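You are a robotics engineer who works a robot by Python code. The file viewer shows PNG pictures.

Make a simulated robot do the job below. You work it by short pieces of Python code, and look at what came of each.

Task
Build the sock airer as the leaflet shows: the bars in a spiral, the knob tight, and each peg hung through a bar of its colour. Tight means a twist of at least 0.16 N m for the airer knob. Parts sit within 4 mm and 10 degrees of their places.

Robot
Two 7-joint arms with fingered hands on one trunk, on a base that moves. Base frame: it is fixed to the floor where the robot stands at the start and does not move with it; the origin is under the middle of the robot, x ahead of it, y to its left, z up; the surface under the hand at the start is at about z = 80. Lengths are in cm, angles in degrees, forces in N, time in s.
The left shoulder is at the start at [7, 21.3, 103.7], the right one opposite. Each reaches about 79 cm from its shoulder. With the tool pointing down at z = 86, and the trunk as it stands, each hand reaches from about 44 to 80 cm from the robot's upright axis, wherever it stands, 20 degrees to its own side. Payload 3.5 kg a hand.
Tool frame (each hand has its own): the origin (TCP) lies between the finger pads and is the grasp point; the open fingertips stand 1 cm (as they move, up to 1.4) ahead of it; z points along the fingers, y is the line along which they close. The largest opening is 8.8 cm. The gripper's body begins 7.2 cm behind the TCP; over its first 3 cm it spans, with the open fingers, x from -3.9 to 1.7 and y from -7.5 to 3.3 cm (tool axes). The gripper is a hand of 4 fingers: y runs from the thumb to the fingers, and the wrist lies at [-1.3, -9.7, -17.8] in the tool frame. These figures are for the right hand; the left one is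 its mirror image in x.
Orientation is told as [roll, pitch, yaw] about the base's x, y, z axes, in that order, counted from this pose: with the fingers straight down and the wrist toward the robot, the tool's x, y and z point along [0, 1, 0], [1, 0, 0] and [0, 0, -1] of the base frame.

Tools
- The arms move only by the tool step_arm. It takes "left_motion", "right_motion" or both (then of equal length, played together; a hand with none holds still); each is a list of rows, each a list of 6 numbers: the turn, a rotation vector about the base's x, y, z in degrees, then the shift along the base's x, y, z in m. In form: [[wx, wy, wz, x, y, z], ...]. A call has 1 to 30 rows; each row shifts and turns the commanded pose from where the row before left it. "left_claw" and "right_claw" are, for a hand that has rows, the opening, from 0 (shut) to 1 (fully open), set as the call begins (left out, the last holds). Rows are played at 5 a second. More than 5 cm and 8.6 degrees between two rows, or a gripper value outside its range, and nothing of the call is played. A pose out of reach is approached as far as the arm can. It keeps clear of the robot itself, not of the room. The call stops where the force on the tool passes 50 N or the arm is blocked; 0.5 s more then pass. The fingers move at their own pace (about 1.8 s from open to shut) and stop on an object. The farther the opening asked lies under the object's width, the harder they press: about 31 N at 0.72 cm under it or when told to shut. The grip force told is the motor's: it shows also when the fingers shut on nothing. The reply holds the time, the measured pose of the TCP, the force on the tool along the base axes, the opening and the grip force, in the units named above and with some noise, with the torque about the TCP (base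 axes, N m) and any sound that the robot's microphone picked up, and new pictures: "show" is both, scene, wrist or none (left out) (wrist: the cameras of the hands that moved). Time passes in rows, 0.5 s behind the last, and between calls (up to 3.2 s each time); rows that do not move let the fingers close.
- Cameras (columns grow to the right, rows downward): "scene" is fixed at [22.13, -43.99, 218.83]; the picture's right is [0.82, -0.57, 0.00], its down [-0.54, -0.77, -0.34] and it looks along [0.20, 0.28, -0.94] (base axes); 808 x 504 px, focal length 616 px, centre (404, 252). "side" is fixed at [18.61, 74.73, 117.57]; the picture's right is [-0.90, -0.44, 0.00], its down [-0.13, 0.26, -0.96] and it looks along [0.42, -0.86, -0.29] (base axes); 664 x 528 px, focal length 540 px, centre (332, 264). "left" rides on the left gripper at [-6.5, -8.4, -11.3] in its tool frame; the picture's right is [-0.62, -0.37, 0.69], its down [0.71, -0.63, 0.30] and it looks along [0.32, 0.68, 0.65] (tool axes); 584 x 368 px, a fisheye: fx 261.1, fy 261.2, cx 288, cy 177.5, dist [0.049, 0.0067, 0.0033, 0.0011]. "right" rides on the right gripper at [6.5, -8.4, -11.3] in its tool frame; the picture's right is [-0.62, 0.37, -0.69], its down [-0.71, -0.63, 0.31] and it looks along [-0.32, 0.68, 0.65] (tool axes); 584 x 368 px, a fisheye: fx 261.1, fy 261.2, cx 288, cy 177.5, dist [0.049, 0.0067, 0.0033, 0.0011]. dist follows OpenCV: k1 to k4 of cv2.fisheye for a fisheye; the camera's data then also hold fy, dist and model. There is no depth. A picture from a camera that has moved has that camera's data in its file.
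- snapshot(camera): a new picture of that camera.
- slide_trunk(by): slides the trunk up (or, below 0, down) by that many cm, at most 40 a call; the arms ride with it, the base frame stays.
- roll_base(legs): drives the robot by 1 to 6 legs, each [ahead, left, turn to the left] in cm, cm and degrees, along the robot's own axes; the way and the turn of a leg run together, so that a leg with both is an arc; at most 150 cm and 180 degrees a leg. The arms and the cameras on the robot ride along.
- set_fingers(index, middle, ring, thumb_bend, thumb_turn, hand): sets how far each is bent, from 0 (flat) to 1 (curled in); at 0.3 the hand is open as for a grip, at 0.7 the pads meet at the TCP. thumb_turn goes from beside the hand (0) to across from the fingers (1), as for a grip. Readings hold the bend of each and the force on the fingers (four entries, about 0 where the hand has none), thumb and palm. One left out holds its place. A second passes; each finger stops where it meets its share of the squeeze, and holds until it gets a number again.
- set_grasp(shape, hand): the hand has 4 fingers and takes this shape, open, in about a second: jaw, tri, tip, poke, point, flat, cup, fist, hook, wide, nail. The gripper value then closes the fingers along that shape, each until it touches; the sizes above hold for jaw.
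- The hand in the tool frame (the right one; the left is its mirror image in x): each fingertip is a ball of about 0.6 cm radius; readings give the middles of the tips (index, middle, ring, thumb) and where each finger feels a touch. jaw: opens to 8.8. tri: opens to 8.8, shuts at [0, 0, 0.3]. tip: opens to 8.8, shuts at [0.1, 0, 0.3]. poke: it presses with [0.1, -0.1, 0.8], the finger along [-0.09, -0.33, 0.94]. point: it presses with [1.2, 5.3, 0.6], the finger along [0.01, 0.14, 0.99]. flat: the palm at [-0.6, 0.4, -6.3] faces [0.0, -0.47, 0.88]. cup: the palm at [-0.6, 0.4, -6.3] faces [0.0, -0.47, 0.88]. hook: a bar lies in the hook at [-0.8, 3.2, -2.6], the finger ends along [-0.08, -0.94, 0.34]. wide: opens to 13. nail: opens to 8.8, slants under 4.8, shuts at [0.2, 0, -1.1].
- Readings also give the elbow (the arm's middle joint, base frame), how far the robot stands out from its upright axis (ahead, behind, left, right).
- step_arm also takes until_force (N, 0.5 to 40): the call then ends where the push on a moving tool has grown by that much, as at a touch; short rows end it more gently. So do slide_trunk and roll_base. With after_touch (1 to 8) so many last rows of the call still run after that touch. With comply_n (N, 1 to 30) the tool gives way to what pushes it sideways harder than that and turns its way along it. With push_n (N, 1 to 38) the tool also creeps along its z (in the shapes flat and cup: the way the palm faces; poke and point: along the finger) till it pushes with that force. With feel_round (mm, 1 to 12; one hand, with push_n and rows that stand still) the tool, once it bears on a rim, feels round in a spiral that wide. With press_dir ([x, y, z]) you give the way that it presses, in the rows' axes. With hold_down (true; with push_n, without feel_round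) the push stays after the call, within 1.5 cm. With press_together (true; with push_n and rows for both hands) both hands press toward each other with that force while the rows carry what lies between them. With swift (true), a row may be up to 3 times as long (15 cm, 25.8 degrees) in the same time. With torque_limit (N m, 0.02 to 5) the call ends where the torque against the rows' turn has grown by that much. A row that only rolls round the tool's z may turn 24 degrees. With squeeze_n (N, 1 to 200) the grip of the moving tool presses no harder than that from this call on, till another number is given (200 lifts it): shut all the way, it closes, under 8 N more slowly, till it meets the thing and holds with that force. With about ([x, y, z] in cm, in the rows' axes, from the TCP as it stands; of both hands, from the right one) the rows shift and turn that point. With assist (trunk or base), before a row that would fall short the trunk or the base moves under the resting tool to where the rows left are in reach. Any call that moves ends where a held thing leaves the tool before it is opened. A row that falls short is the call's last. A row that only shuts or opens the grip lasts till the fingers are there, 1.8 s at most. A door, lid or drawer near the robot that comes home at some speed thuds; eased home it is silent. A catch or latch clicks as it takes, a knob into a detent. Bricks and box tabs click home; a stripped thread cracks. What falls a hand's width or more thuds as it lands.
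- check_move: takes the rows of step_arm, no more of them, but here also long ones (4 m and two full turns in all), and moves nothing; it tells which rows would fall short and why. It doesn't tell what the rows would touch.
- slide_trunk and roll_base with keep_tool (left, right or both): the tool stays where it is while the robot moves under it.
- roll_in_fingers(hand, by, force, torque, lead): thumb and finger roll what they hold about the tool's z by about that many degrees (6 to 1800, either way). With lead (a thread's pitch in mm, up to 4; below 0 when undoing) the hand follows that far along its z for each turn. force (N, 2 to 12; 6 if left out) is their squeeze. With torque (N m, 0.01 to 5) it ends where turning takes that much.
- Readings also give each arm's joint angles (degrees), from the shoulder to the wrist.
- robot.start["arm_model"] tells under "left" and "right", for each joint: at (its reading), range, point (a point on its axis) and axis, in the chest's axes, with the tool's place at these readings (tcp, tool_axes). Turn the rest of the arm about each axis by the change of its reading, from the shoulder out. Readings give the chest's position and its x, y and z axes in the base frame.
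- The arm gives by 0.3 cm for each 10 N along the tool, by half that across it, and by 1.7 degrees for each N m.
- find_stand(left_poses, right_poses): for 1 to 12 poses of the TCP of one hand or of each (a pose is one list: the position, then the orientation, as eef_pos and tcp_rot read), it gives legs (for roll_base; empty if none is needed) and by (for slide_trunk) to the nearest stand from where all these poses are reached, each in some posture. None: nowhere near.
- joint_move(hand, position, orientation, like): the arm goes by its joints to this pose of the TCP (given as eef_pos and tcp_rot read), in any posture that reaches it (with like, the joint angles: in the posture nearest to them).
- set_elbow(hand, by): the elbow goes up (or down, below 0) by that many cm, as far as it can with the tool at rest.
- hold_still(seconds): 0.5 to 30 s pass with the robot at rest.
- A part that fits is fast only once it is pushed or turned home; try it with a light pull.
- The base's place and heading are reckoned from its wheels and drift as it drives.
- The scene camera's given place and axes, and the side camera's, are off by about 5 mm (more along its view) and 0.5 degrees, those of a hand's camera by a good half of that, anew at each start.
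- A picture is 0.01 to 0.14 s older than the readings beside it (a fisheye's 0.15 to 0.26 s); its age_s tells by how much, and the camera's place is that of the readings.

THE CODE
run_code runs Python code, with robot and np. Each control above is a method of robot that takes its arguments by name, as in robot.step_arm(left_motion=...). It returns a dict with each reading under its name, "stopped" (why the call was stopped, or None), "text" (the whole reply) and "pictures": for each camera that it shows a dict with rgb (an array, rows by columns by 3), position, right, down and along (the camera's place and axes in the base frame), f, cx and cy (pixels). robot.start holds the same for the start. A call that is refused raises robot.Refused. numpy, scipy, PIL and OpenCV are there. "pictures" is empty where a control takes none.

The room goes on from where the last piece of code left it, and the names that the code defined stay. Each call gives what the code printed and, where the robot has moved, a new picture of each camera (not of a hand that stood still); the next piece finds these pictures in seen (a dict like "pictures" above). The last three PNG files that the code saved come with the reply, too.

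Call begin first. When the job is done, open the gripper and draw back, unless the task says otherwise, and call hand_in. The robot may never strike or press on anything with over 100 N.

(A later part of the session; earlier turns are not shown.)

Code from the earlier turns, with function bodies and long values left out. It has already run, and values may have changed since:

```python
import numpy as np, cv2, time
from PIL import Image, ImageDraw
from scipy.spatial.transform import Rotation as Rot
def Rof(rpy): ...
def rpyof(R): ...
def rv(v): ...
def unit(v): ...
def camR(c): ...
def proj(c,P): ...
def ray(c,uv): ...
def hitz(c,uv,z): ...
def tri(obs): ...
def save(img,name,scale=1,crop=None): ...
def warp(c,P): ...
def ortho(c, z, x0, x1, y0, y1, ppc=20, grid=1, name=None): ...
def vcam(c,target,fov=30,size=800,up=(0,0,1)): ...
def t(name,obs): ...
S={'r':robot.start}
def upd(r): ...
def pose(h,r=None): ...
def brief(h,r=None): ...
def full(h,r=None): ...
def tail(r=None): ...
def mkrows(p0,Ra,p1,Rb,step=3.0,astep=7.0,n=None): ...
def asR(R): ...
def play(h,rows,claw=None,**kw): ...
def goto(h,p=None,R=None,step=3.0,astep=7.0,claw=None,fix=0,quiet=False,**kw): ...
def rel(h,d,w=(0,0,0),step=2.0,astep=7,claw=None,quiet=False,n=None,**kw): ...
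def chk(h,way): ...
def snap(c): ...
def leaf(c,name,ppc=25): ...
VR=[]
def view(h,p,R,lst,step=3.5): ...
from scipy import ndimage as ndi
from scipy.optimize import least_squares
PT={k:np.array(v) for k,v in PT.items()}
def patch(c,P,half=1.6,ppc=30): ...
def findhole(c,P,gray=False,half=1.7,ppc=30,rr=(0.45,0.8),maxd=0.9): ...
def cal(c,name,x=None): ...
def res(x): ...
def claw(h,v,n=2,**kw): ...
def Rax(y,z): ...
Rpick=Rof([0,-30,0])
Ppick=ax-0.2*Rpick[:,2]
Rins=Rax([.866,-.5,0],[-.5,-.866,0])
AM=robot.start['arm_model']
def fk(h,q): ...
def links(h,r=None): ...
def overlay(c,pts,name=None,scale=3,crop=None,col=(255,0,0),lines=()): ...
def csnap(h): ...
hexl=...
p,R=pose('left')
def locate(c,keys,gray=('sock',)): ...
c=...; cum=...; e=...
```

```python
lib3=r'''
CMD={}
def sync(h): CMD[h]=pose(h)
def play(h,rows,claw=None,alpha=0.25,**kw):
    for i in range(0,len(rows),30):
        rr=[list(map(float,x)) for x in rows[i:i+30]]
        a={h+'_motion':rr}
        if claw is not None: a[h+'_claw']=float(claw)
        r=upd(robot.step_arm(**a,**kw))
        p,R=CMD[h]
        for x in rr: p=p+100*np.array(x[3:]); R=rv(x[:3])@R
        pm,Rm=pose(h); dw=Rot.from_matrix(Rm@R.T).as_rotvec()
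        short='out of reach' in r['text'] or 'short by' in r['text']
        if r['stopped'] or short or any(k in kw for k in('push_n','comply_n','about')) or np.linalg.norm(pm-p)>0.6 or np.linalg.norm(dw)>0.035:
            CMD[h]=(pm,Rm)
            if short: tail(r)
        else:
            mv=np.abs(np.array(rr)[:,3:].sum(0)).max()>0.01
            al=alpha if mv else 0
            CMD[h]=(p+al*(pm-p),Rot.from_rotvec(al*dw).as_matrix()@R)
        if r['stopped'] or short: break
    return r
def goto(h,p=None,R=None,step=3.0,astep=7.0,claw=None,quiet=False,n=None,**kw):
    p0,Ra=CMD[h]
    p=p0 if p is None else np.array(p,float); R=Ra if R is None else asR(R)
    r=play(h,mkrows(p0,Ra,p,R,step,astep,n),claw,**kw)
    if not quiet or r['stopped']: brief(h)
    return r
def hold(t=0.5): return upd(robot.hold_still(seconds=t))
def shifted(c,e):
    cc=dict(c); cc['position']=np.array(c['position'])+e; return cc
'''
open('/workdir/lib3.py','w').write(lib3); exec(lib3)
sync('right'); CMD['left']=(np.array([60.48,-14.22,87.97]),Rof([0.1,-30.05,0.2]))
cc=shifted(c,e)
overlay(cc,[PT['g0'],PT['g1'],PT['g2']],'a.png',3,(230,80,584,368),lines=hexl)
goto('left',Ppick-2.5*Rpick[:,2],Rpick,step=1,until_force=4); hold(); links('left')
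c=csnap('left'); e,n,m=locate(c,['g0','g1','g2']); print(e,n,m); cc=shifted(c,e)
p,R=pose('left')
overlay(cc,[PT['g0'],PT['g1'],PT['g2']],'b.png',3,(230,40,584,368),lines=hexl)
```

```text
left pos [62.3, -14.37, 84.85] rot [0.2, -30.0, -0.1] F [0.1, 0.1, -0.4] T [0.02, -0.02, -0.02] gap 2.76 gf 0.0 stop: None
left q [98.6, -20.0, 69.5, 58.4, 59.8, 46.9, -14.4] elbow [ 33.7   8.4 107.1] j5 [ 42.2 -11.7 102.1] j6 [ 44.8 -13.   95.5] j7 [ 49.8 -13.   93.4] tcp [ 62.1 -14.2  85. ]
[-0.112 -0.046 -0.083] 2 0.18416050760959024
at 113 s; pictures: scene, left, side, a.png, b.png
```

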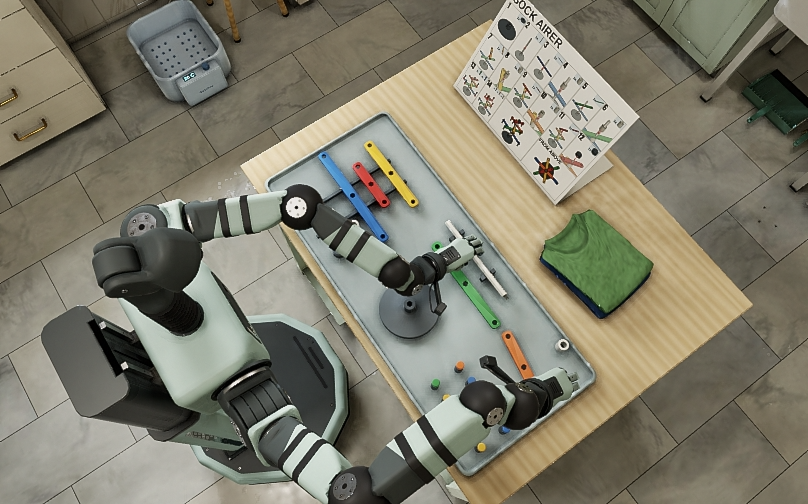

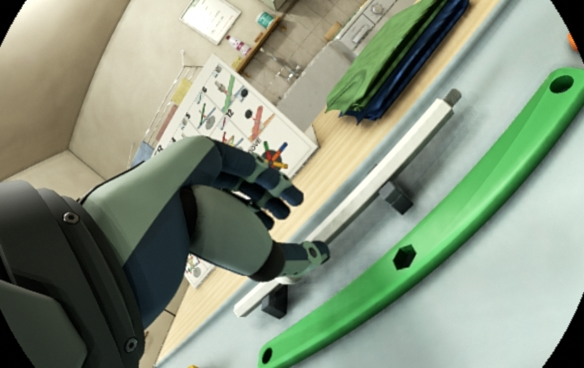

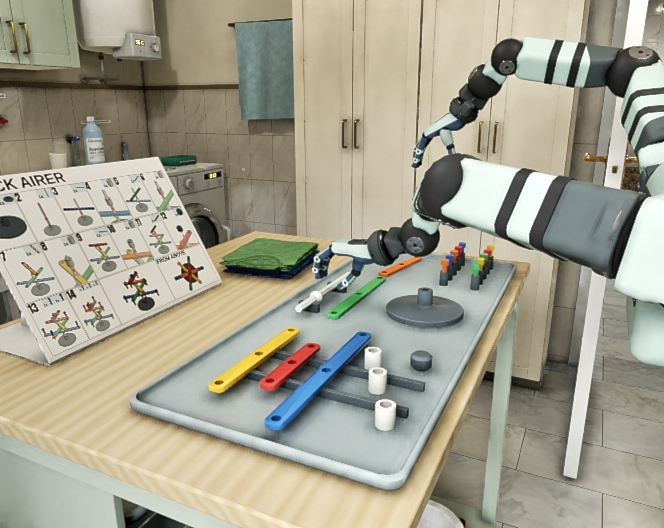

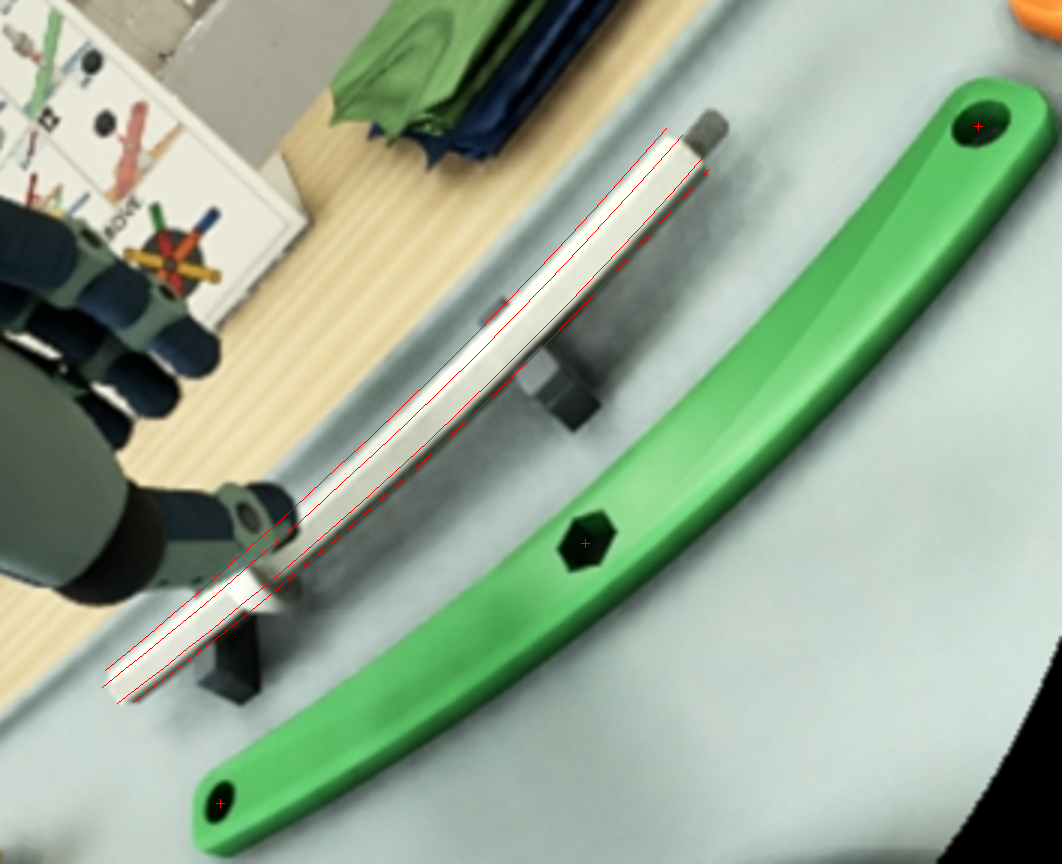

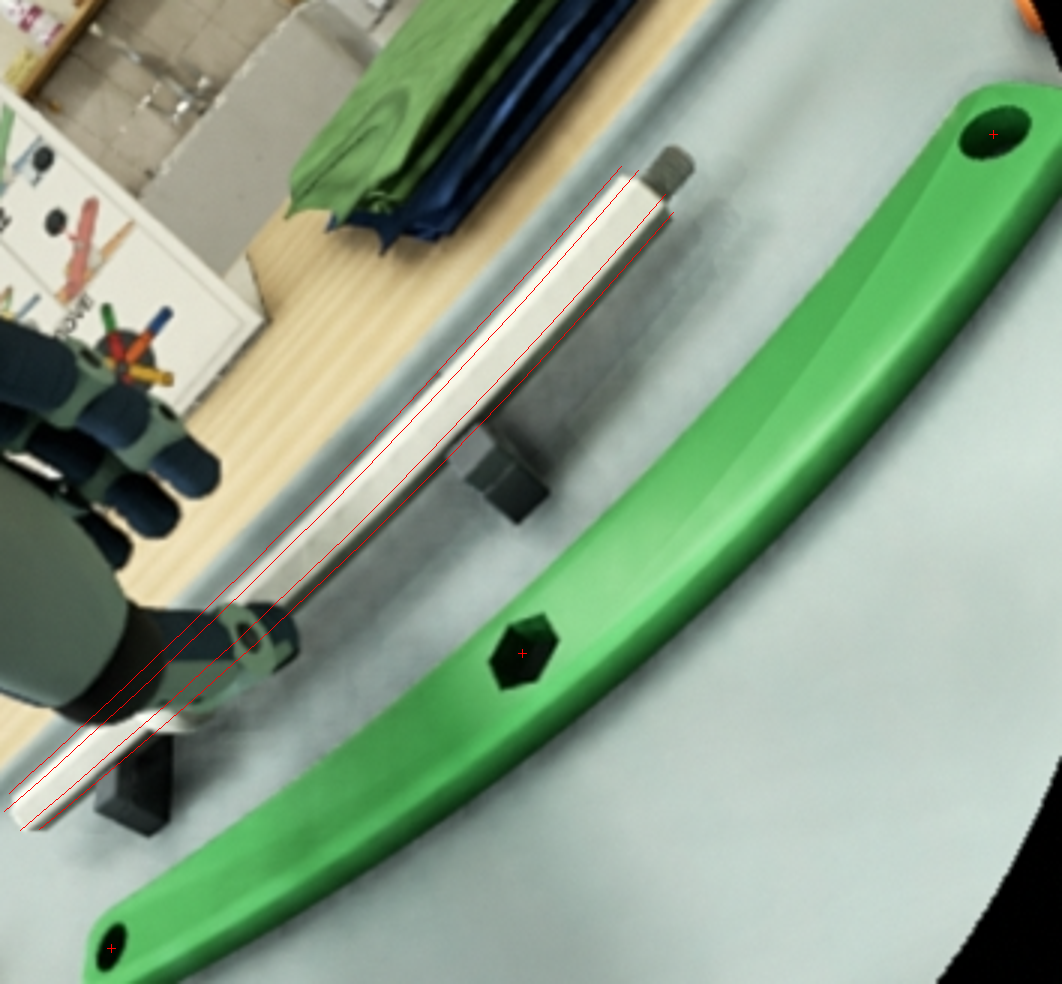

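```python
goto('left',Ppick+[0.05,0,0],Rpick,step=0.6,until_force=4); hold(); full('left')
r=claw('left',0.0,n=3,squeeze_n=20); hold(); full('left'); tail(r); print(S['r']['text'])
```

```text
left pos [63.46, -14.24, 82.83] rot [0.2, -30.0, -0.1] F [0.3, -0.1, 0.6] T [-0.03, 0.01, -0.02] gap 2.76 gf 0.0 stop: None
left pos [63.42, -14.24, 82.82] rot [0.2, -30.0, -0.1] F [-0.8, 0.2, -0.6] T [0.01, -0.01, -0.01] gap 2.76 gf 0.1 stop: None
   bend [0.57, 0.57, 0.57, 0.58, 1.0] ff [0.1, 0.0, 0.1, 0.0, 0.0, 0.0] tips [[-0.48, 2.09, 0.21], [0.89, 2.06, 0.33], [2.23, 2.07, 0.14], [-0.08, -2.17, 0.25]] q [94.6, -19.3, 71.1, 54.7, 54.3, 49.2, -22.3] elbow [33.75, 8.9, 104.42]
left pos [63.5, -14.26, 82.76] rot [0.3, -30.0, -0.2] F [-0.5, 0.0, 0.7] T [0.05, -0.05, -0.06] gap 0.47 gf 19.7 stop: None
   bend [0.67, 0.68, 0.68, 0.68, 1.0] ff [12.1, 4.6, 3.6, 0.1, 20.6, 0.1] tips [[-0.48, 0.94, 0.49], [0.87, 0.92, 0.3], [2.35, 0.93, -0.03], [-0.07, -1.02, 0.32]] q [94.6, -19.3, 71.1, 54.8, 54.3, 49.2, -22.3] elbow [33.84, 9.05, 104.69]
left joints allow a turn about the tool's z of: [110.0, -30.0]
clock: 116.8
left_eef_pos: [63.5, -14.26, 82.76]
left_tcp_rot: [0.3, -30.0, -0.2]
left_force: [-0.5, 0.0, 0.7]
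left_mean force: [-0.22, 0.26, 0.0]
left_ft_torque: [0.05, -0.05, -0.06]
left_finger_gap: 0.47
left_gripper_force: 19.7
left_shape: jaw
left_bend: [0.67, 0.68, 0.68, 0.68, 1.0]
left_finger forces: [12.1, 4.6, 3.6, 0.1, 20.6, 0.1]
left_fingertips: [[-0.48, 0.94, 0.49], [0.87, 0.92, 0.3], [2.35, 0.93, -0.03], [-0.07, -1.02, 0.32]]
left_touch: [[-0.52, 0.56, 0.36], [0.91, 0.51, 0.28], [2.22, 0.52, 0.11], [-0.01, -0.61, 0.31]]
left_joint angles: [94.6, -19.3, 71.1, 54.8, 54.3, 49.2, -22.3]
left_elbow: [33.84, 9.05, 104.69]
right_eef_pos: [51.94, -46.19, 103.87]
right_tcp_rot: [0.5, 0.0, -10.2]
right_force: [0.3, -0.2, -0.5]
right_mean force: [-0.04, -0.03, -0.05]
right_ft_torque: [0.01, -0.05, -0.01]
right_finger_gap: 8.77
right_gripper_force: 0.1
right_shape: jaw
right_bend: [0.3, 0.3, 0.3, 0.3, 0.97]
right_finger forces: [0.1, 0.0, 0.0, 0.1, 0.0, 0.0]
right_fingertips: [[0.4, 4.91, 0.28], [-0.94, 4.96, 0.35], [-2.33, 5.04, 0.01], [0.03, -5.08, 0.12]]
right_joint angles: [164.9, 48.2, 19.8, 82.1, 56.3, -24.0, -54.8]
right_elbow: [14.96, -42.82, 122.38]
trunk travel left (down, up): [-60.0, 24.0]
robot x, y, heading: [-0.28, 0.15, -0.0]
stands out: [66.2, 26.5, 27.8, 51.1]
chest position: [0.29, -0.24, 103.4]
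chest axes: [[1.0, 0.0, -0.0031], [0.0, 1.0, 0.0023], [0.0031, -0.0023, 1.0]]
at 117 s; pictures: scene, left, side
```

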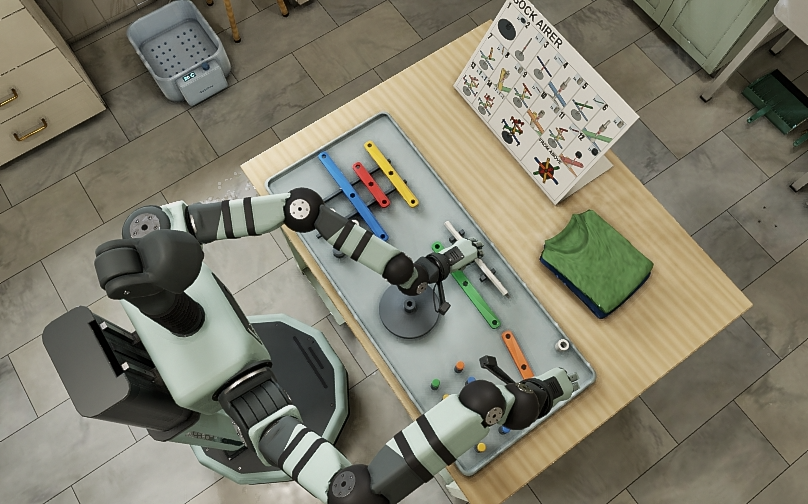

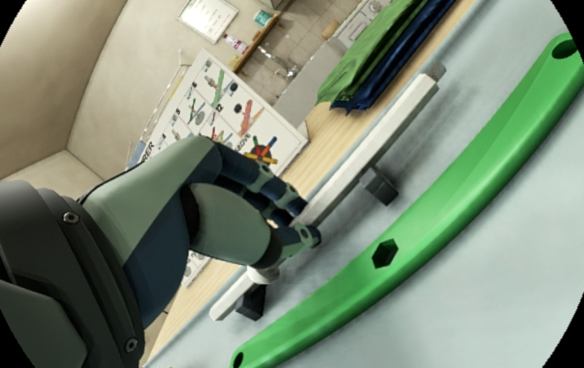

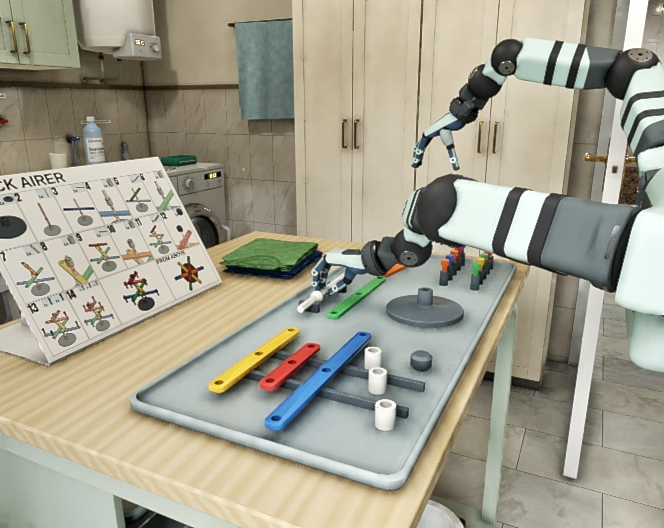

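```python
rel('left',[0,0,3],step=0.6); rel('left',[-3,0,8],step=1.5); hold(1.0); full('left'); print(S['r'].get('left_touch'),S['r']['left_mean force'])
c=csnap('left'); p,R=pose('left')
save(c['rgb'],'a.png',3,(180,30,500,368))
```

```text
left pos [63.64, -14.37, 85.8] rot [0.1, -30.1, -0.1] F [0.6, -0.3, -0.4] T [0.0, -0.02, -0.01] gap 0.41 gf 20.2 stop: None
left pos [60.49, -14.21, 93.96] rot [0.1, -30.1, -0.1] F [0.5, 0.1, -0.4] T [0.0, -0.03, 0.02] gap 0.48 gf 19.4 stop: None
left pos [60.61, -14.18, 93.66] rot [0.1, -30.1, -0.1] F [0.2, -0.7, 0.4] T [-0.03, -0.02, -0.01] gap 0.46 gf 20.0 stop: None
   bend [0.66, 0.68, 0.69, 0.67, 1.0] ff [12.9, 5.0, 2.1, 0.0, 20.1, 0.1] tips [[-0.45, 1.03, 0.44], [0.92, 0.96, 0.29], [2.37, 0.67, 0.06], [-0.08, -0.91, 0.18]] q [104.8, -16.8, 86.0, 62.2, 73.2, 49.2, -16.9] elbow [33.58, 9.78, 110.59]
[[-0.4, 0.63, 0.45], [0.83, 0.52, 0.32], [2.27, 0.25, 0.11], [-0.04, -0.61, 0.29]] [-0.46, -0.03, -0.16]
at 121 s; pictures: scene, left, side, a.png
```

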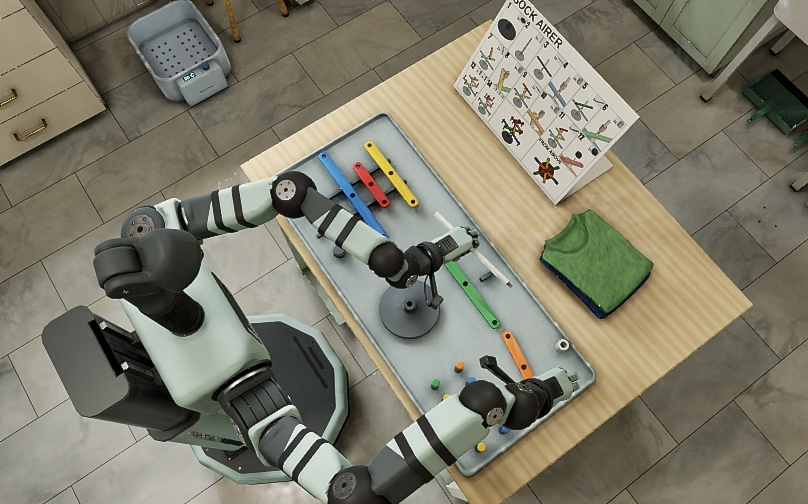

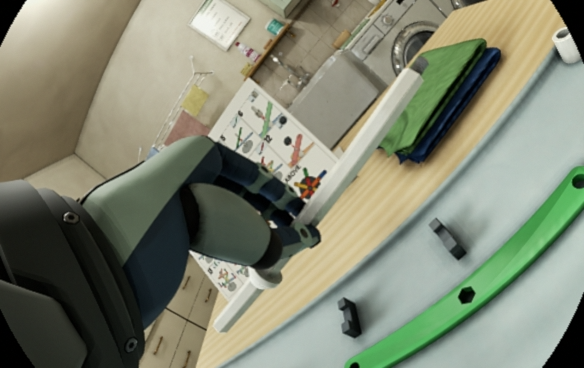

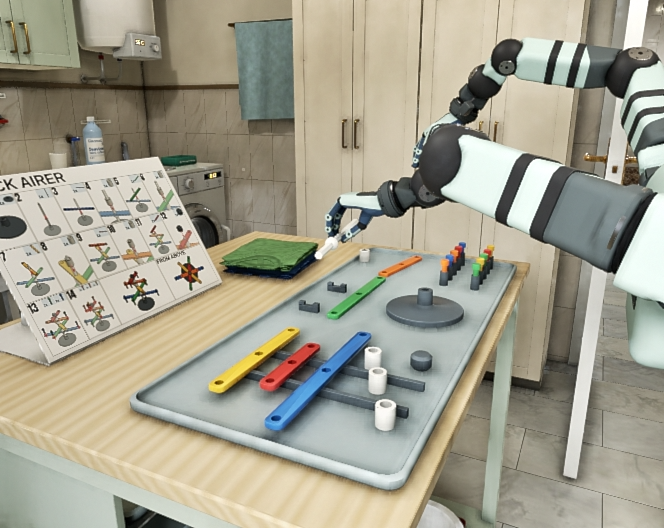

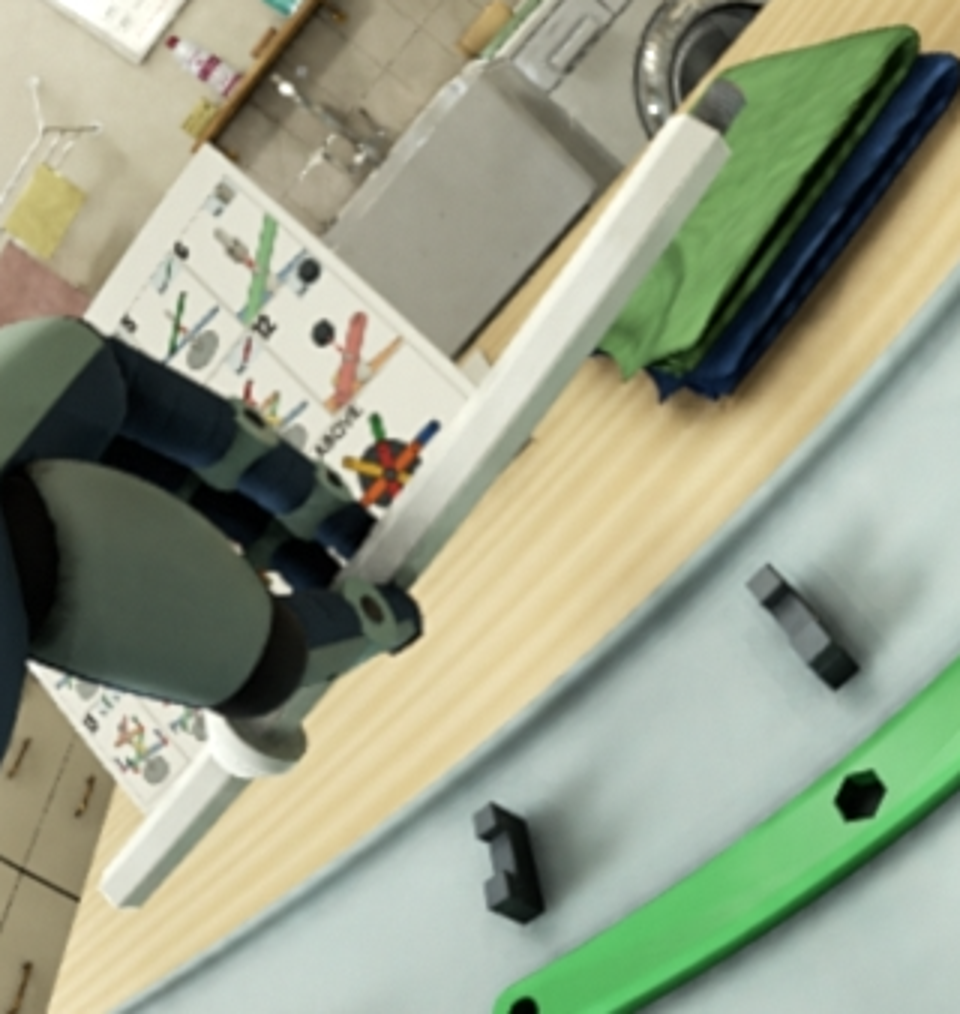

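```python
goto('left',[55,-12,102],[0,-20,0],step=2,astep=4); 
goto('left',[47,-13,102],Rins,step=2,astep=4); hold(); full('left'); links('left'); tail(); print(S['r'].get('left_touch'))
```

```text
left pos [54.84, -12.06, 102.02] rot [-0.3, -20.0, 0.1] F [0.1, 0.2, 0.4] T [0.05, 0.02, -0.02] gap 0.46 gf 20.3 stop: None
left pos [46.99, -13.1, 101.98] rot [-90.2, 0.3, -29.8] F [0.1, -0.4, -0.6] T [0.02, -0.01, -0.01] gap 0.44 gf 20.4 stop: None
left pos [46.99, -13.12, 101.97] rot [-90.2, 0.4, -29.9] F [-0.3, 0.5, -0.1] T [0.03, -0.04, -0.02] gap 0.44 gf 20.2 stop: None
   bend [0.67, 0.68, 0.69, 0.67, 1.0] ff [13.0, 3.6, 3.3, 0.0, 19.4, 0.0] tips [[-0.13, 0.82, 0.31], [0.93, 0.83, 0.32], [2.27, 0.68, 0.1], [0.19, -0.98, 0.29]] q [76.7, 29.4, 104.1, 99.1, 11.6, -13.5, -10.3] elbow [33.43, 33.07, 98.03]
left q [76.7, 29.4, 104.1, 99.1, 11.6, -13.5, -10.3] elbow [33.6 33.2 98.1] j5 [ 44.6  14.1 101.1] j6 [ 47.2   7.3 100.8] j7 [ 47.8   1.8 100.8] tcp [ 46.7 -13.  102.1]

[[-0.31, 0.63, 0.32], [0.82, 0.48, 0.29], [2.29, 0.31, 0.19], [0.12, -0.72, 0.21]]
at 128 s; pictures: scene, left, side
```

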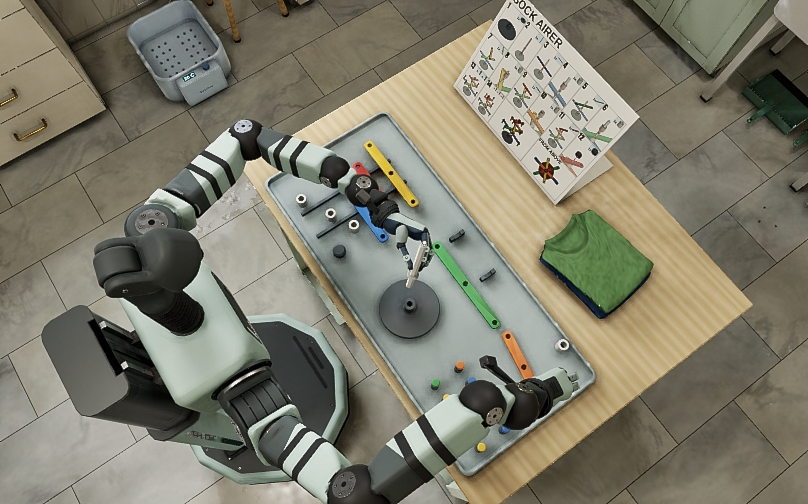

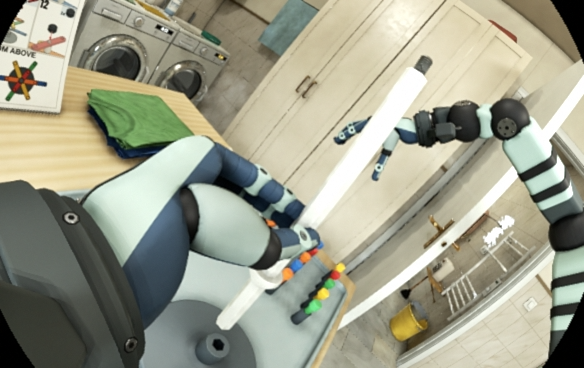

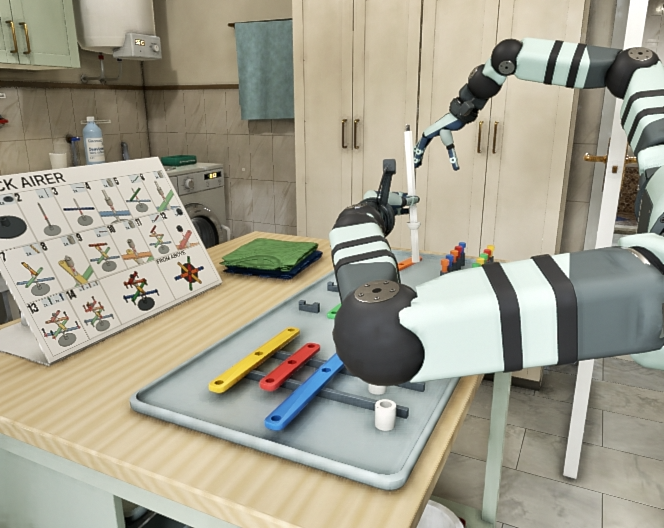

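```python
r=upd(robot.set_elbow(hand='left',by=10)); tail(); links('left'); brief('left')
CAMT={'left':dict(p=[-6.5,-8.4,-11.3],r=[-0.62,-0.37,0.69],d=[0.71,-0.63,0.30],a=[0.32,0.68,0.65]),'right':dict(p=[6.5,-8.4,-11.3],r=[-0.62,0.37,-0.69],d=[-0.71,-0.63,0.31],a=[-0.32,0.68,0.65])}
def predcam(h,p,R):
    R=asR(R); T=CAMT[h]; c=dict(VR[0]); c['position']=np.array(p)+R@T['p']; c['right']=R@T['r']; c['down']=R@T['d']; c['along']=R@T['a']; return c
def tcp_for_cam(h,cp,R): return np.array(cp)-asR(R)@np.array(CAMT[h]['p'])
tg=np.array([[44.15,-15.4,85.15],[44.15,-15.4,92],[44.15,-15.4,109]])
for cp,R in [([55,-28,99],[0,0,90]),([55,-28,99],[25,-10,80]),([54,-30,97],[30,-20,70]),([56,-26,97],[30,-20,80]),([56,-26,97],[45,0,70]),([56,-26,97],[30,-30,90])]:
    p=tcp_for_cam('right',cp,R); print(cp,R,p,proj(predcam('right',p,R),tg).round(0).tolist(),'wrist',p+Rof(R)@[-1.3,-9.7,-17.8])
    chk('right',[([58,-36,100],[0,0,30]),(p,R)])
```

```text
left q [101.5, 27.3, 65.7, 98.8, -21.9, -12.2, 7.7] elbow [ 34.1  32.4 107.7] j5 [ 44.6  14.1 100.5] j6 [ 47.    7.2 100.7] j7 [ 47.7   1.8 100.7] tcp [ 46.5 -13.  102. ]
left pos [46.92, -13.08, 101.97] rot [-90.2, 0.4, -29.9] F [0.2, -0.4, -0.5] T [0.01, -0.02, 0.01] gap 0.43 gf 20.2 stop: None
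[55, -28, 99] [0, 0, 90] [ 61.5 -19.6  87.7] [[122.0, 15.0], [161.0, -69.0], [426.0, -365.0]] wrist [ 62.8 -29.3 105.5]
5 rows: every row is in reach
right fingertips at the last pose, as now bent (base frame): [[61.0, -14.6, 87.5], [62.4, -14.5, 87.4], [63.8, -14.5, 87.7], [61.6, -24.5, 87.6]]
[55, -28, 99] [25, -10, 80] [ 57.927 -17.826  87.668] [[104.0, 141.0], [107.0, 54.0], [202.0, -265.0]] wrist [ 64.367 -31.409 101.329]
5 rows: right hand would fall short: row 5 (row 5: the arm would meet the robot's body; short by 1.6 cm and 4.0 degrees; no clear posture reaches the last pose from here; it does with the base 10.0 cm ahead and 0.0 to the left; it does with the tool turned by [8.0, -11.0, -6.0] degrees about the base axes; with assist the robot looks for a place from which the rows are in reach)
right fingertips at the last pose, as now bent (base frame): [[58.3, -12.9, 88.5], [59.5, -12.9, 87.9], [60.9, -13.1, 87.6], [57.1, -22.6, 86.7]]
[54, -30, 97] [30, -20, 70] [ 58.205 -18.386  87.623] [[81.0, 163.0], [87.0, 68.0], [185.0, -215.0]] wrist [ 62.782 -35.126  98.18 ]
5 rows: every row is in reach
right fingertips at the last pose, as now bent (base frame): [[59.3, -13.9, 89.3], [60.5, -13.9, 88.6], [61.9, -14.2, 88.2], [56.6, -22.7, 85.8]]
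[56, -26, 97] [30, -20, 80] [ 58.124 -13.832  87.623] [[65.0, 178.0], [65.0, 75.0], [173.0, -248.0]] wrist [ 65.538 -29.523  98.18 ]
5 rows: right hand would fall short: row 5 (row 5: the arm would meet the robot's body; short by 3.5 cm and 9.0 degrees; no clear posture reaches the last pose from here; it does with the base 10.0 cm ahead and 0.0 to the left; it does with the tool turned by [-2.0, -14.0, -5.0] degrees about the base axes; with assist the robot looks for a place from which the rows are in reach)
right fingertips at the last pose, as now bent (base frame): [[58.4, -9.2, 89.3], [59.6, -9.0, 88.6], [61.0, -9.1, 88.2], [57.3, -18.4, 85.8]]
[56, -26, 97] [45, 0, 70] [ 55.684 -16.946  84.413] [[113.0, 186.0], [71.0, 97.0], [-8.0, -271.0]] wrist [ 65.057 -30.68   96.081]
5 rows: right hand would fall short: row 5 (row 5: the arm would meet the robot's body; short by 1.8 cm and 4.0 degrees; the last pose is in reach with the trunk moved by -10.0 cm; with assist the robot looks for a place from which the rows are in reach)
right fingertips at the last pose, as now bent (base frame): [[56.9, -12.1, 84.6], [57.8, -12.3, 83.5], [59.0, -12.8, 82.8], [54.0, -21.6, 84.3]]
[56, -26, 97] [30, -30, 90] [ 55.979 -12.207  89.91 ] [[81.0, 210.0], [96.0, 112.0], [224.0, -160.0]] wrist [ 66.005 -27.99   97.848]
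6 rows: right hand would fall short: row 6 (row 6: the arm would meet the robot's body; short by 4.2 cm and 13.0 degrees; no clear posture reaches the last pose from here; it does with the base 10.0 cm ahead and 0.0 to the left; it does with the tool turned by [18.0, -13.0, -20.0] degrees about the base axes; with assist the robot looks for a place from which the rows are in reach)
right fingertips at the last pose, as now bent (base frame): [[55.5, -7.9, 92.4], [56.6, -7.5, 91.8], [58.0, -7.2, 91.4], [56.0, -16.4, 87.3]]
at 130 s; pictures: scene, side
```

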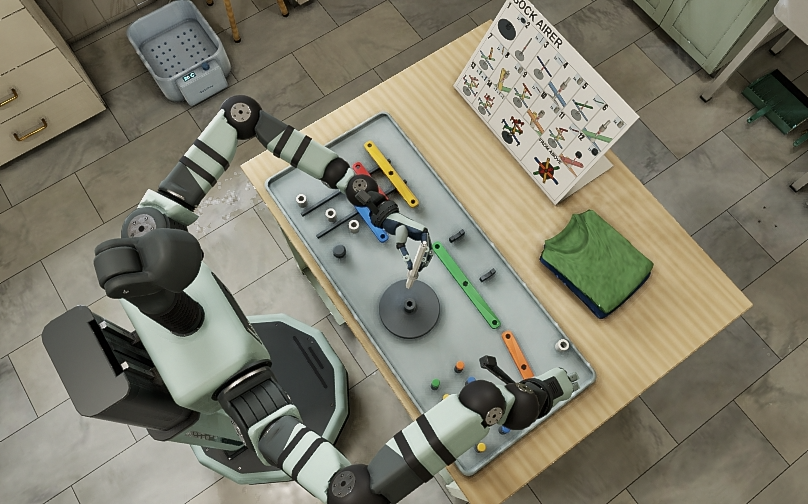

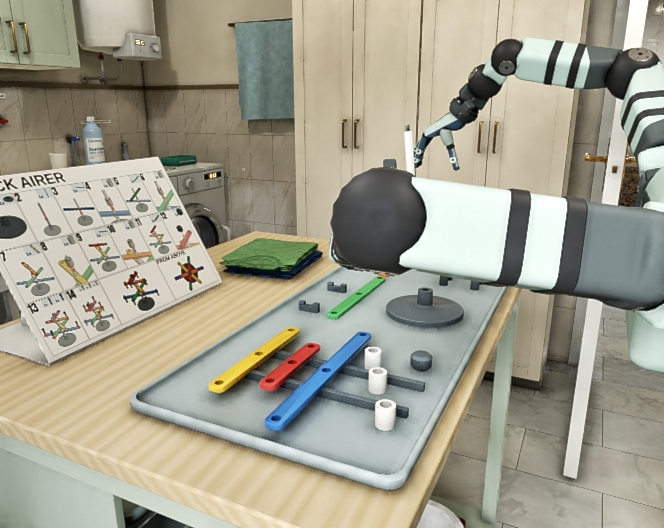

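```python
goto('right',[60,-34,100],[0,0,30]); links('right')
goto('right',[60,-23,96],[28,-22,65],astep=5); links('right'); tail(); hold()
cr=csnap('right'); cl=csnap('left')
```

```text
right pos [59.71, -34.01, 99.94] rot [0.1, 0.0, 30.1] F [-0.8, 0.6, -0.3] T [0.01, 0.01, 0.01] gap 8.77 gf 0.0 stop: None
right q [143.3, 39.4, 28.1, 71.0, 33.1, -43.0, -72.2] elbow [ 23.2 -39.1 120.8] j5 [ 45.5 -38.1 121.2] j6 [ 51.7 -40.  117.9] j7 [ 54.6 -38.3 113.5] tcp [ 59.4 -34.  100.1]
right hand out of reach, approached as far as the arm can: row 11 (row 11: the arm would meet the robot's body; short by 1.1 cm and 5.0 degrees) | right joints allow a turn about the tool's z of: [160.0, 0.0]
right pos [60.06, -24.31, 96.46] rot [25.6, -19.2, 62.6] F [0.0, 0.0, -0.3] T [-0.04, -0.02, -0.01] gap 8.77 gf 0.1 stop: None
right q [102.6, 35.5, 54.1, 34.0, -23.6, -88.5, -45.7] elbow [ 32.3 -36.6 107.5] j5 [ 54.1 -41.6 106.3] j6 [ 61.1 -41.  108. ] j7 [ 61.4 -36.2 105.4] tcp [ 59.8 -24.3  96.6]
right hand out of reach, approached as far as the arm can: row 11 (row 11: the arm would meet the robot's body; short by 1.1 cm and 5.0 degrees) | right joints allow a turn about the tool's z of: [160.0, 0.0]
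at 136 s; pictures: scene, right, side
```

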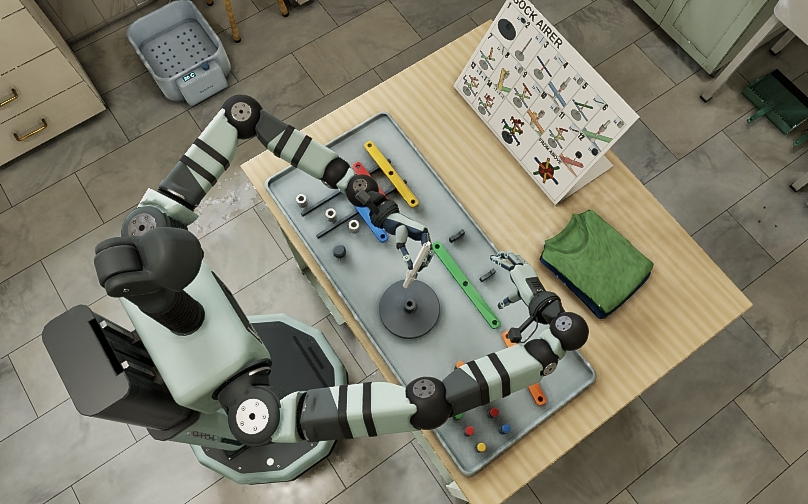

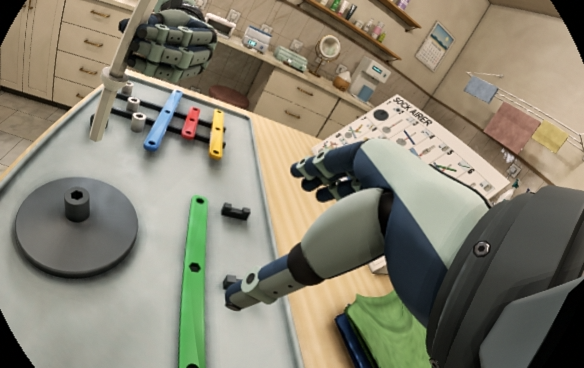

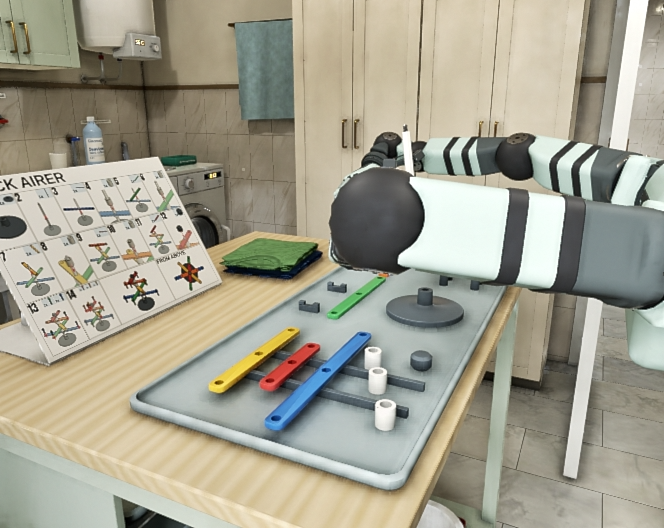

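```python
ims=[]
for i in range(3):
    r=hold(2.0); print(r['clock'],r['left_finger forces'],r['left_fingertips'],r.get('left_touch'))
    c=snap('left'); ims.append(c['rgb'][20:368,180:480])
save(np.hstack(ims),'a.png',2)
```

```text
138.4 [13.7, 3.0, 3.6, 0.1, 20.2, 0.0] [[-0.15, 0.88, 0.3], [1.0, 0.81, 0.33], [2.34, 0.59, 0.13], [0.09, -1.06, 0.29]] [[-0.34, 0.69, 0.3], [0.9, 0.43, 0.23], [2.39, 0.16, 0.22], [0.16, -0.65, 0.28]]
140.4 [13.8, 3.0, 3.6, 0.1, 20.2, 0.1] [[-0.15, 0.88, 0.3], [1.0, 0.81, 0.33], [2.34, 0.59, 0.13], [0.09, -1.06, 0.29]] [[-0.34, 0.6, 0.29], [0.93, 0.31, 0.29], [2.4, 0.19, 0.26], [0.13, -0.72, 0.32]]
142.4 [13.8, 2.9, 3.6, 0.1, 20.2, 0.0] [[-0.15, 0.88, 0.3], [1.0, 0.81, 0.33], [2.34, 0.59, 0.13], [0.09, -1.06, 0.29]] [[-0.19, 0.64, 0.32], [0.93, 0.43, 0.27], [2.39, 0.18, 0.15], [0.05, -0.72, 0.28]]
at 142 s; pictures: scene, side, a.png
```

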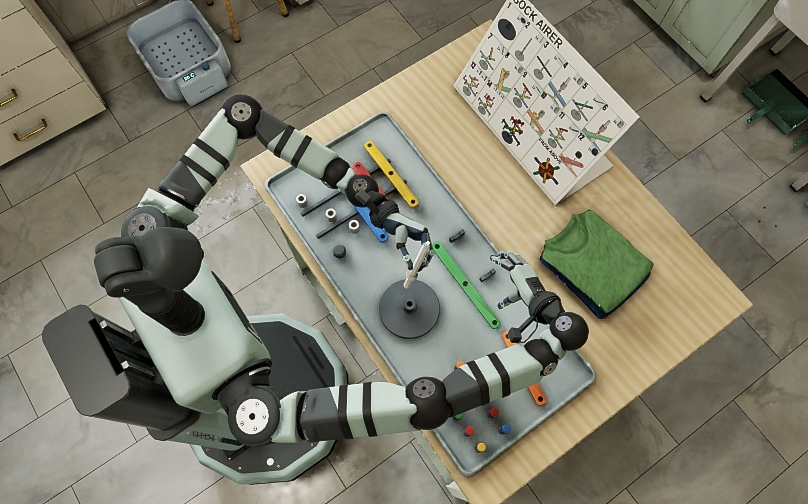

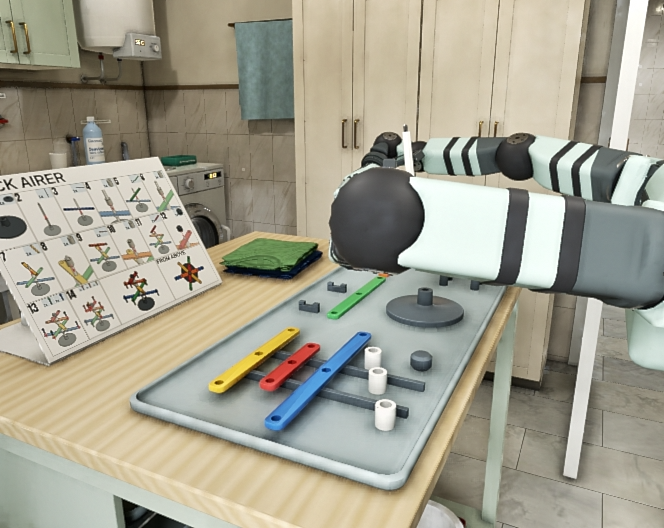

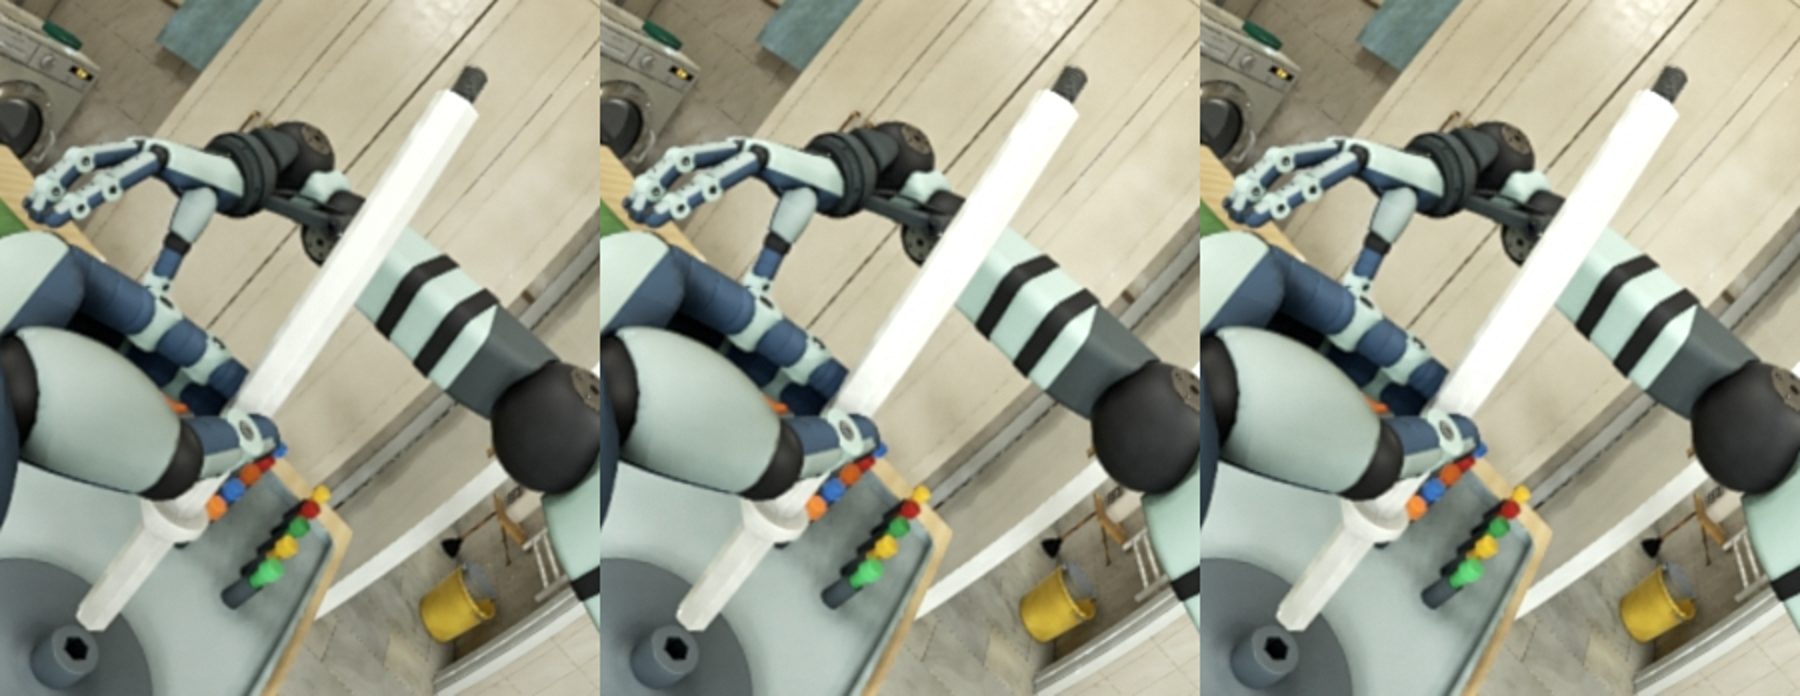

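```python
def refine(c,keys,verbose=True,sp=0.08,sr=0.25):
    ob=[]
    for k in keys:
        f=findhole(c,PT[k],k=='sock',maxd=0.6)
        if f: ob.append((k,f[0]))
    if not ob: 
        print('no landmarks'); return c
    def res(x):
        cc=cal(c,None,x)
        return np.concatenate([(proj(cc,PT[k])-uv)/(0.1 if k=='sock' else 0.3) for k,uv in ob]+[x[:3]/sp,x[3:]/sr])
    s=least_squares(res,np.zeros(6),loss='soft_l1')
    if verbose: print('refine',[k for k,_ in ob],s.x,'maxres',np.abs(s.fun[:2*len(ob)]).max().round(1))
    return cal(c,None,s.x)
def edge_search(img,uv,nrm,rng=3.0):
    t=np.arange(-rng-1,rng+1.01,0.25)
    X=(uv[:,None,:]+t[None,:,None]*nrm[:,None,:]).astype(np.float32)
    tan=np.stack([-nrm[:,1],nrm[:,0]],1)[:,None,:].astype(np.float32)
    prof=sum(cv2.remap(img,(X+k*tan)[...,0],(X+k*tan)[...,1],cv2.INTER_CUBIC) for k in(-1,0,1))/3
    g=np.linalg.norm(ndi.gaussian_filter1d(prof,2,axis=1,order=1),axis=2)*4
    g2=g[:,4:-4]*np.exp(-.5*(t[4:-4]/(rng*1.0))**2); j=g2.argmax(1)+4
    i=np.arange(len(j))
    for _ in range(3):
        j=np.clip(j+(g[i,np.minimum(j+1,len(t)-1)]>g[i,j])*1-(g[i,j-1]>g[i,j])*1,1,len(t)-2)
    a,b,d=g[i,j-1],g[i,j],g[i,j+1]; off=np.clip(0.5*(a-d)/np.minimum(a-2*b+d,-1e-6),-1,1)
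    return t[j]+0.25*off,b
def edgefit(model,x0,cams,sig,rngs=(6,4,2.5,2,1.5),minG=8,verbose=True):
    # model(x,cam,xref)->(P,P2): points and neighbours along the curve
    x=np.array(x0,float); sig=np.array(sig,float)
    for rng in rngs:
        T=[]
        for c in cams:
            P,P2=model(x,c,x); uv=proj(c,P); tg=proj(c,P2)-uv; tg/=np.linalg.norm(tg,axis=1,keepdims=True)+1e-9
            nr=np.stack([tg[:,1],-tg[:,0]],1); H,W=c['rgb'].shape[:2]
            rr=rng if c.get('model') else min(rng,2.0)
            o,g=edge_search(c['rgb'].astype(np.float32),uv,nr,rr)
            ok=(g>minG)&(uv[:,0]>4)&(uv[:,0]<W-4)&(uv[:,1]>4)&(uv[:,1]<H-4)
            T.append((c,uv+o[:,None]*nr,nr,ok))
        xr=x.copy()
        def res(y):
            return np.concatenate([((proj(c,model(y,c,xr)[0])-tu)*nr).sum(1)[ok]/0.5 for c,tu,nr,ok in T]+[(y-x0)/sig])
        s=least_squares(res,x,loss='cauchy',diff_step=None); x=s.x
    if verbose:
        k=0
        for c,tu,nr,ok in T:
            r=s.fun[k:k+ok.sum()]*.5; k+=ok.sum(); print('  n',ok.sum(),'of',len(ok),'med|r|',np.median(np.abs(r)).round(2) if len(r) else None)
    return x,T
PL=22.3
def postframe(x):
    a=unit([np.tan(np.radians(x[3])),np.tan(np.radians(x[4])),1]); e1=unit(np.array([1.,0,0])-a*a[0]); e2=np.cross(a,e1)
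    ph=np.radians(x[5]+60*np.arange(6)); return np.array(x[:3]),a,np.cos(ph)[:,None]*e1+np.sin(ph)[:,None]*e2
def postmodel(x,c,xr):
    B,a,E=postframe(x); Br,ar,Er=postframe(xr); r=x[6] if len(x)>6 else .693
    v=np.array(c['position'])-Br; v=v-ar*(v@ar); side=unit(np.cross(ar,v))
    W=Er*.693-v; ang=np.arctan2(W@side,-(W@unit(v))); ks=[ang.argmax(),ang.argmin()]
    ss=np.array(c.get('ss',np.r_[np.arange(.4,5.3,.35),np.arange(13,22,.5)]))
    P=[];Q=[]
    for k in ks:
        p=B+ss[:,None]*a+r*E[k]; P.append(p); Q.append(p+.1*a)
    for k in range(6):
        m=(Er[k]+Er[(k+1)%6]); front=m@v>0.25*np.linalg.norm(v)*np.linalg.norm(m); back=m@v<-0.25*np.linalg.norm(v)*np.linalg.norm(m)
        tt=np.array([.3,.5,.7])[:,None]
        if front and c.get('bot',1):
            p=B+r*(E[k]*(1-tt)+E[(k+1)%6]*tt); P.append(p); Q.append(p+.1*(E[(k+1)%6]-E[k]))
        if front and c.get('top',0):
            p=B+PL*a+r*(E[k]*(1-tt)+E[(k+1)%6]*tt); P.append(p); Q.append(p+.1*(E[(k+1)%6]-E[k]))
    return np.vstack(P),np.vstack(Q)
def postlines(x):
    B,a,E=postframe(x); s=np.linspace(0,PL,24)[:,None]
    return [B+s*a+.693*E[k] for k in range(6)]+[B+h*a+.693*E[[0,1,2,3,4,5,0]] for h in (0,PL)]
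cr=refine(csnap('right'),['sock','g0','g1','b2','r2','y2','b1']); cl=refine(csnap('left'),['sock']); cs=csnap('scene'); cd=csnap('side')
top,e=tri([(cl,(416.5,61)),(cs,(429.5,243)),(cd,(405.5,125.5))]); print('top',top,e)
bot,e=tri([(cl,(225,327.5)),(cr,(96,137.5))]); print('bot',bot,e,np.linalg.norm(top-bot))
a=unit(top-bot); x0=np.r_[bot,np.degrees(np.arctan2(a[:2],a[2])),0,.693]
cr['ss']=np.r_[np.arange(.4,5.3,.35),np.arange(7.6,14,.5)]; cs['ss']=np.r_[np.arange(.4,5.3,.5),np.arange(14,21,.5)]; cs['bot']=0; cd['ss']=np.arange(15,22,.4); cd['bot']=0; cl['top']=1
xp,T=edgefit(postmodel,x0,[cl,cr,cs,cd],[.3,.3,.3,2,2,10,.02]); print(x0,xp)
A=overlay(cl,[PT['sock']],None,3,(180,30,480,368),lines=postlines(xp)); B=overlay(cr,[PT['sock']],None,4.5,(40,0,190,225),lines=postlines(xp))
save(np.hstack([A[:1012],B[:1012]]),'a.png')
```

```text
refine ['sock', 'g1'] [ 0.061 -0.034 -0.051  0.079  0.104  0.046] maxres 0.9
refine ['sock'] [-0.006  0.009 -0.008 -0.057 -0.034  0.007] maxres 0.0
top [ 48.726 -14.419 113.702] [[-1.6, -2.9], [-0.8, 1.2], [-0.4, -0.1]]
bot [ 45.026 -12.878  90.867] [[-0.1, -0.0], [-0.1, -0.0]] 23.183181314039903
  n 82 of 82 med|r| 0.1
  n 52 of 60 med|r| 0.32
  n 48 of 48 med|r| 0.28
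  n 35 of 36 med|r| 0.42
[ 45.026 -12.878  90.867   9.205  -3.86    0.      0.693] [ 44.959 -12.88   90.848   9.23   -4.071  -3.663   0.705]
at 142 s; pictures: a.png
```

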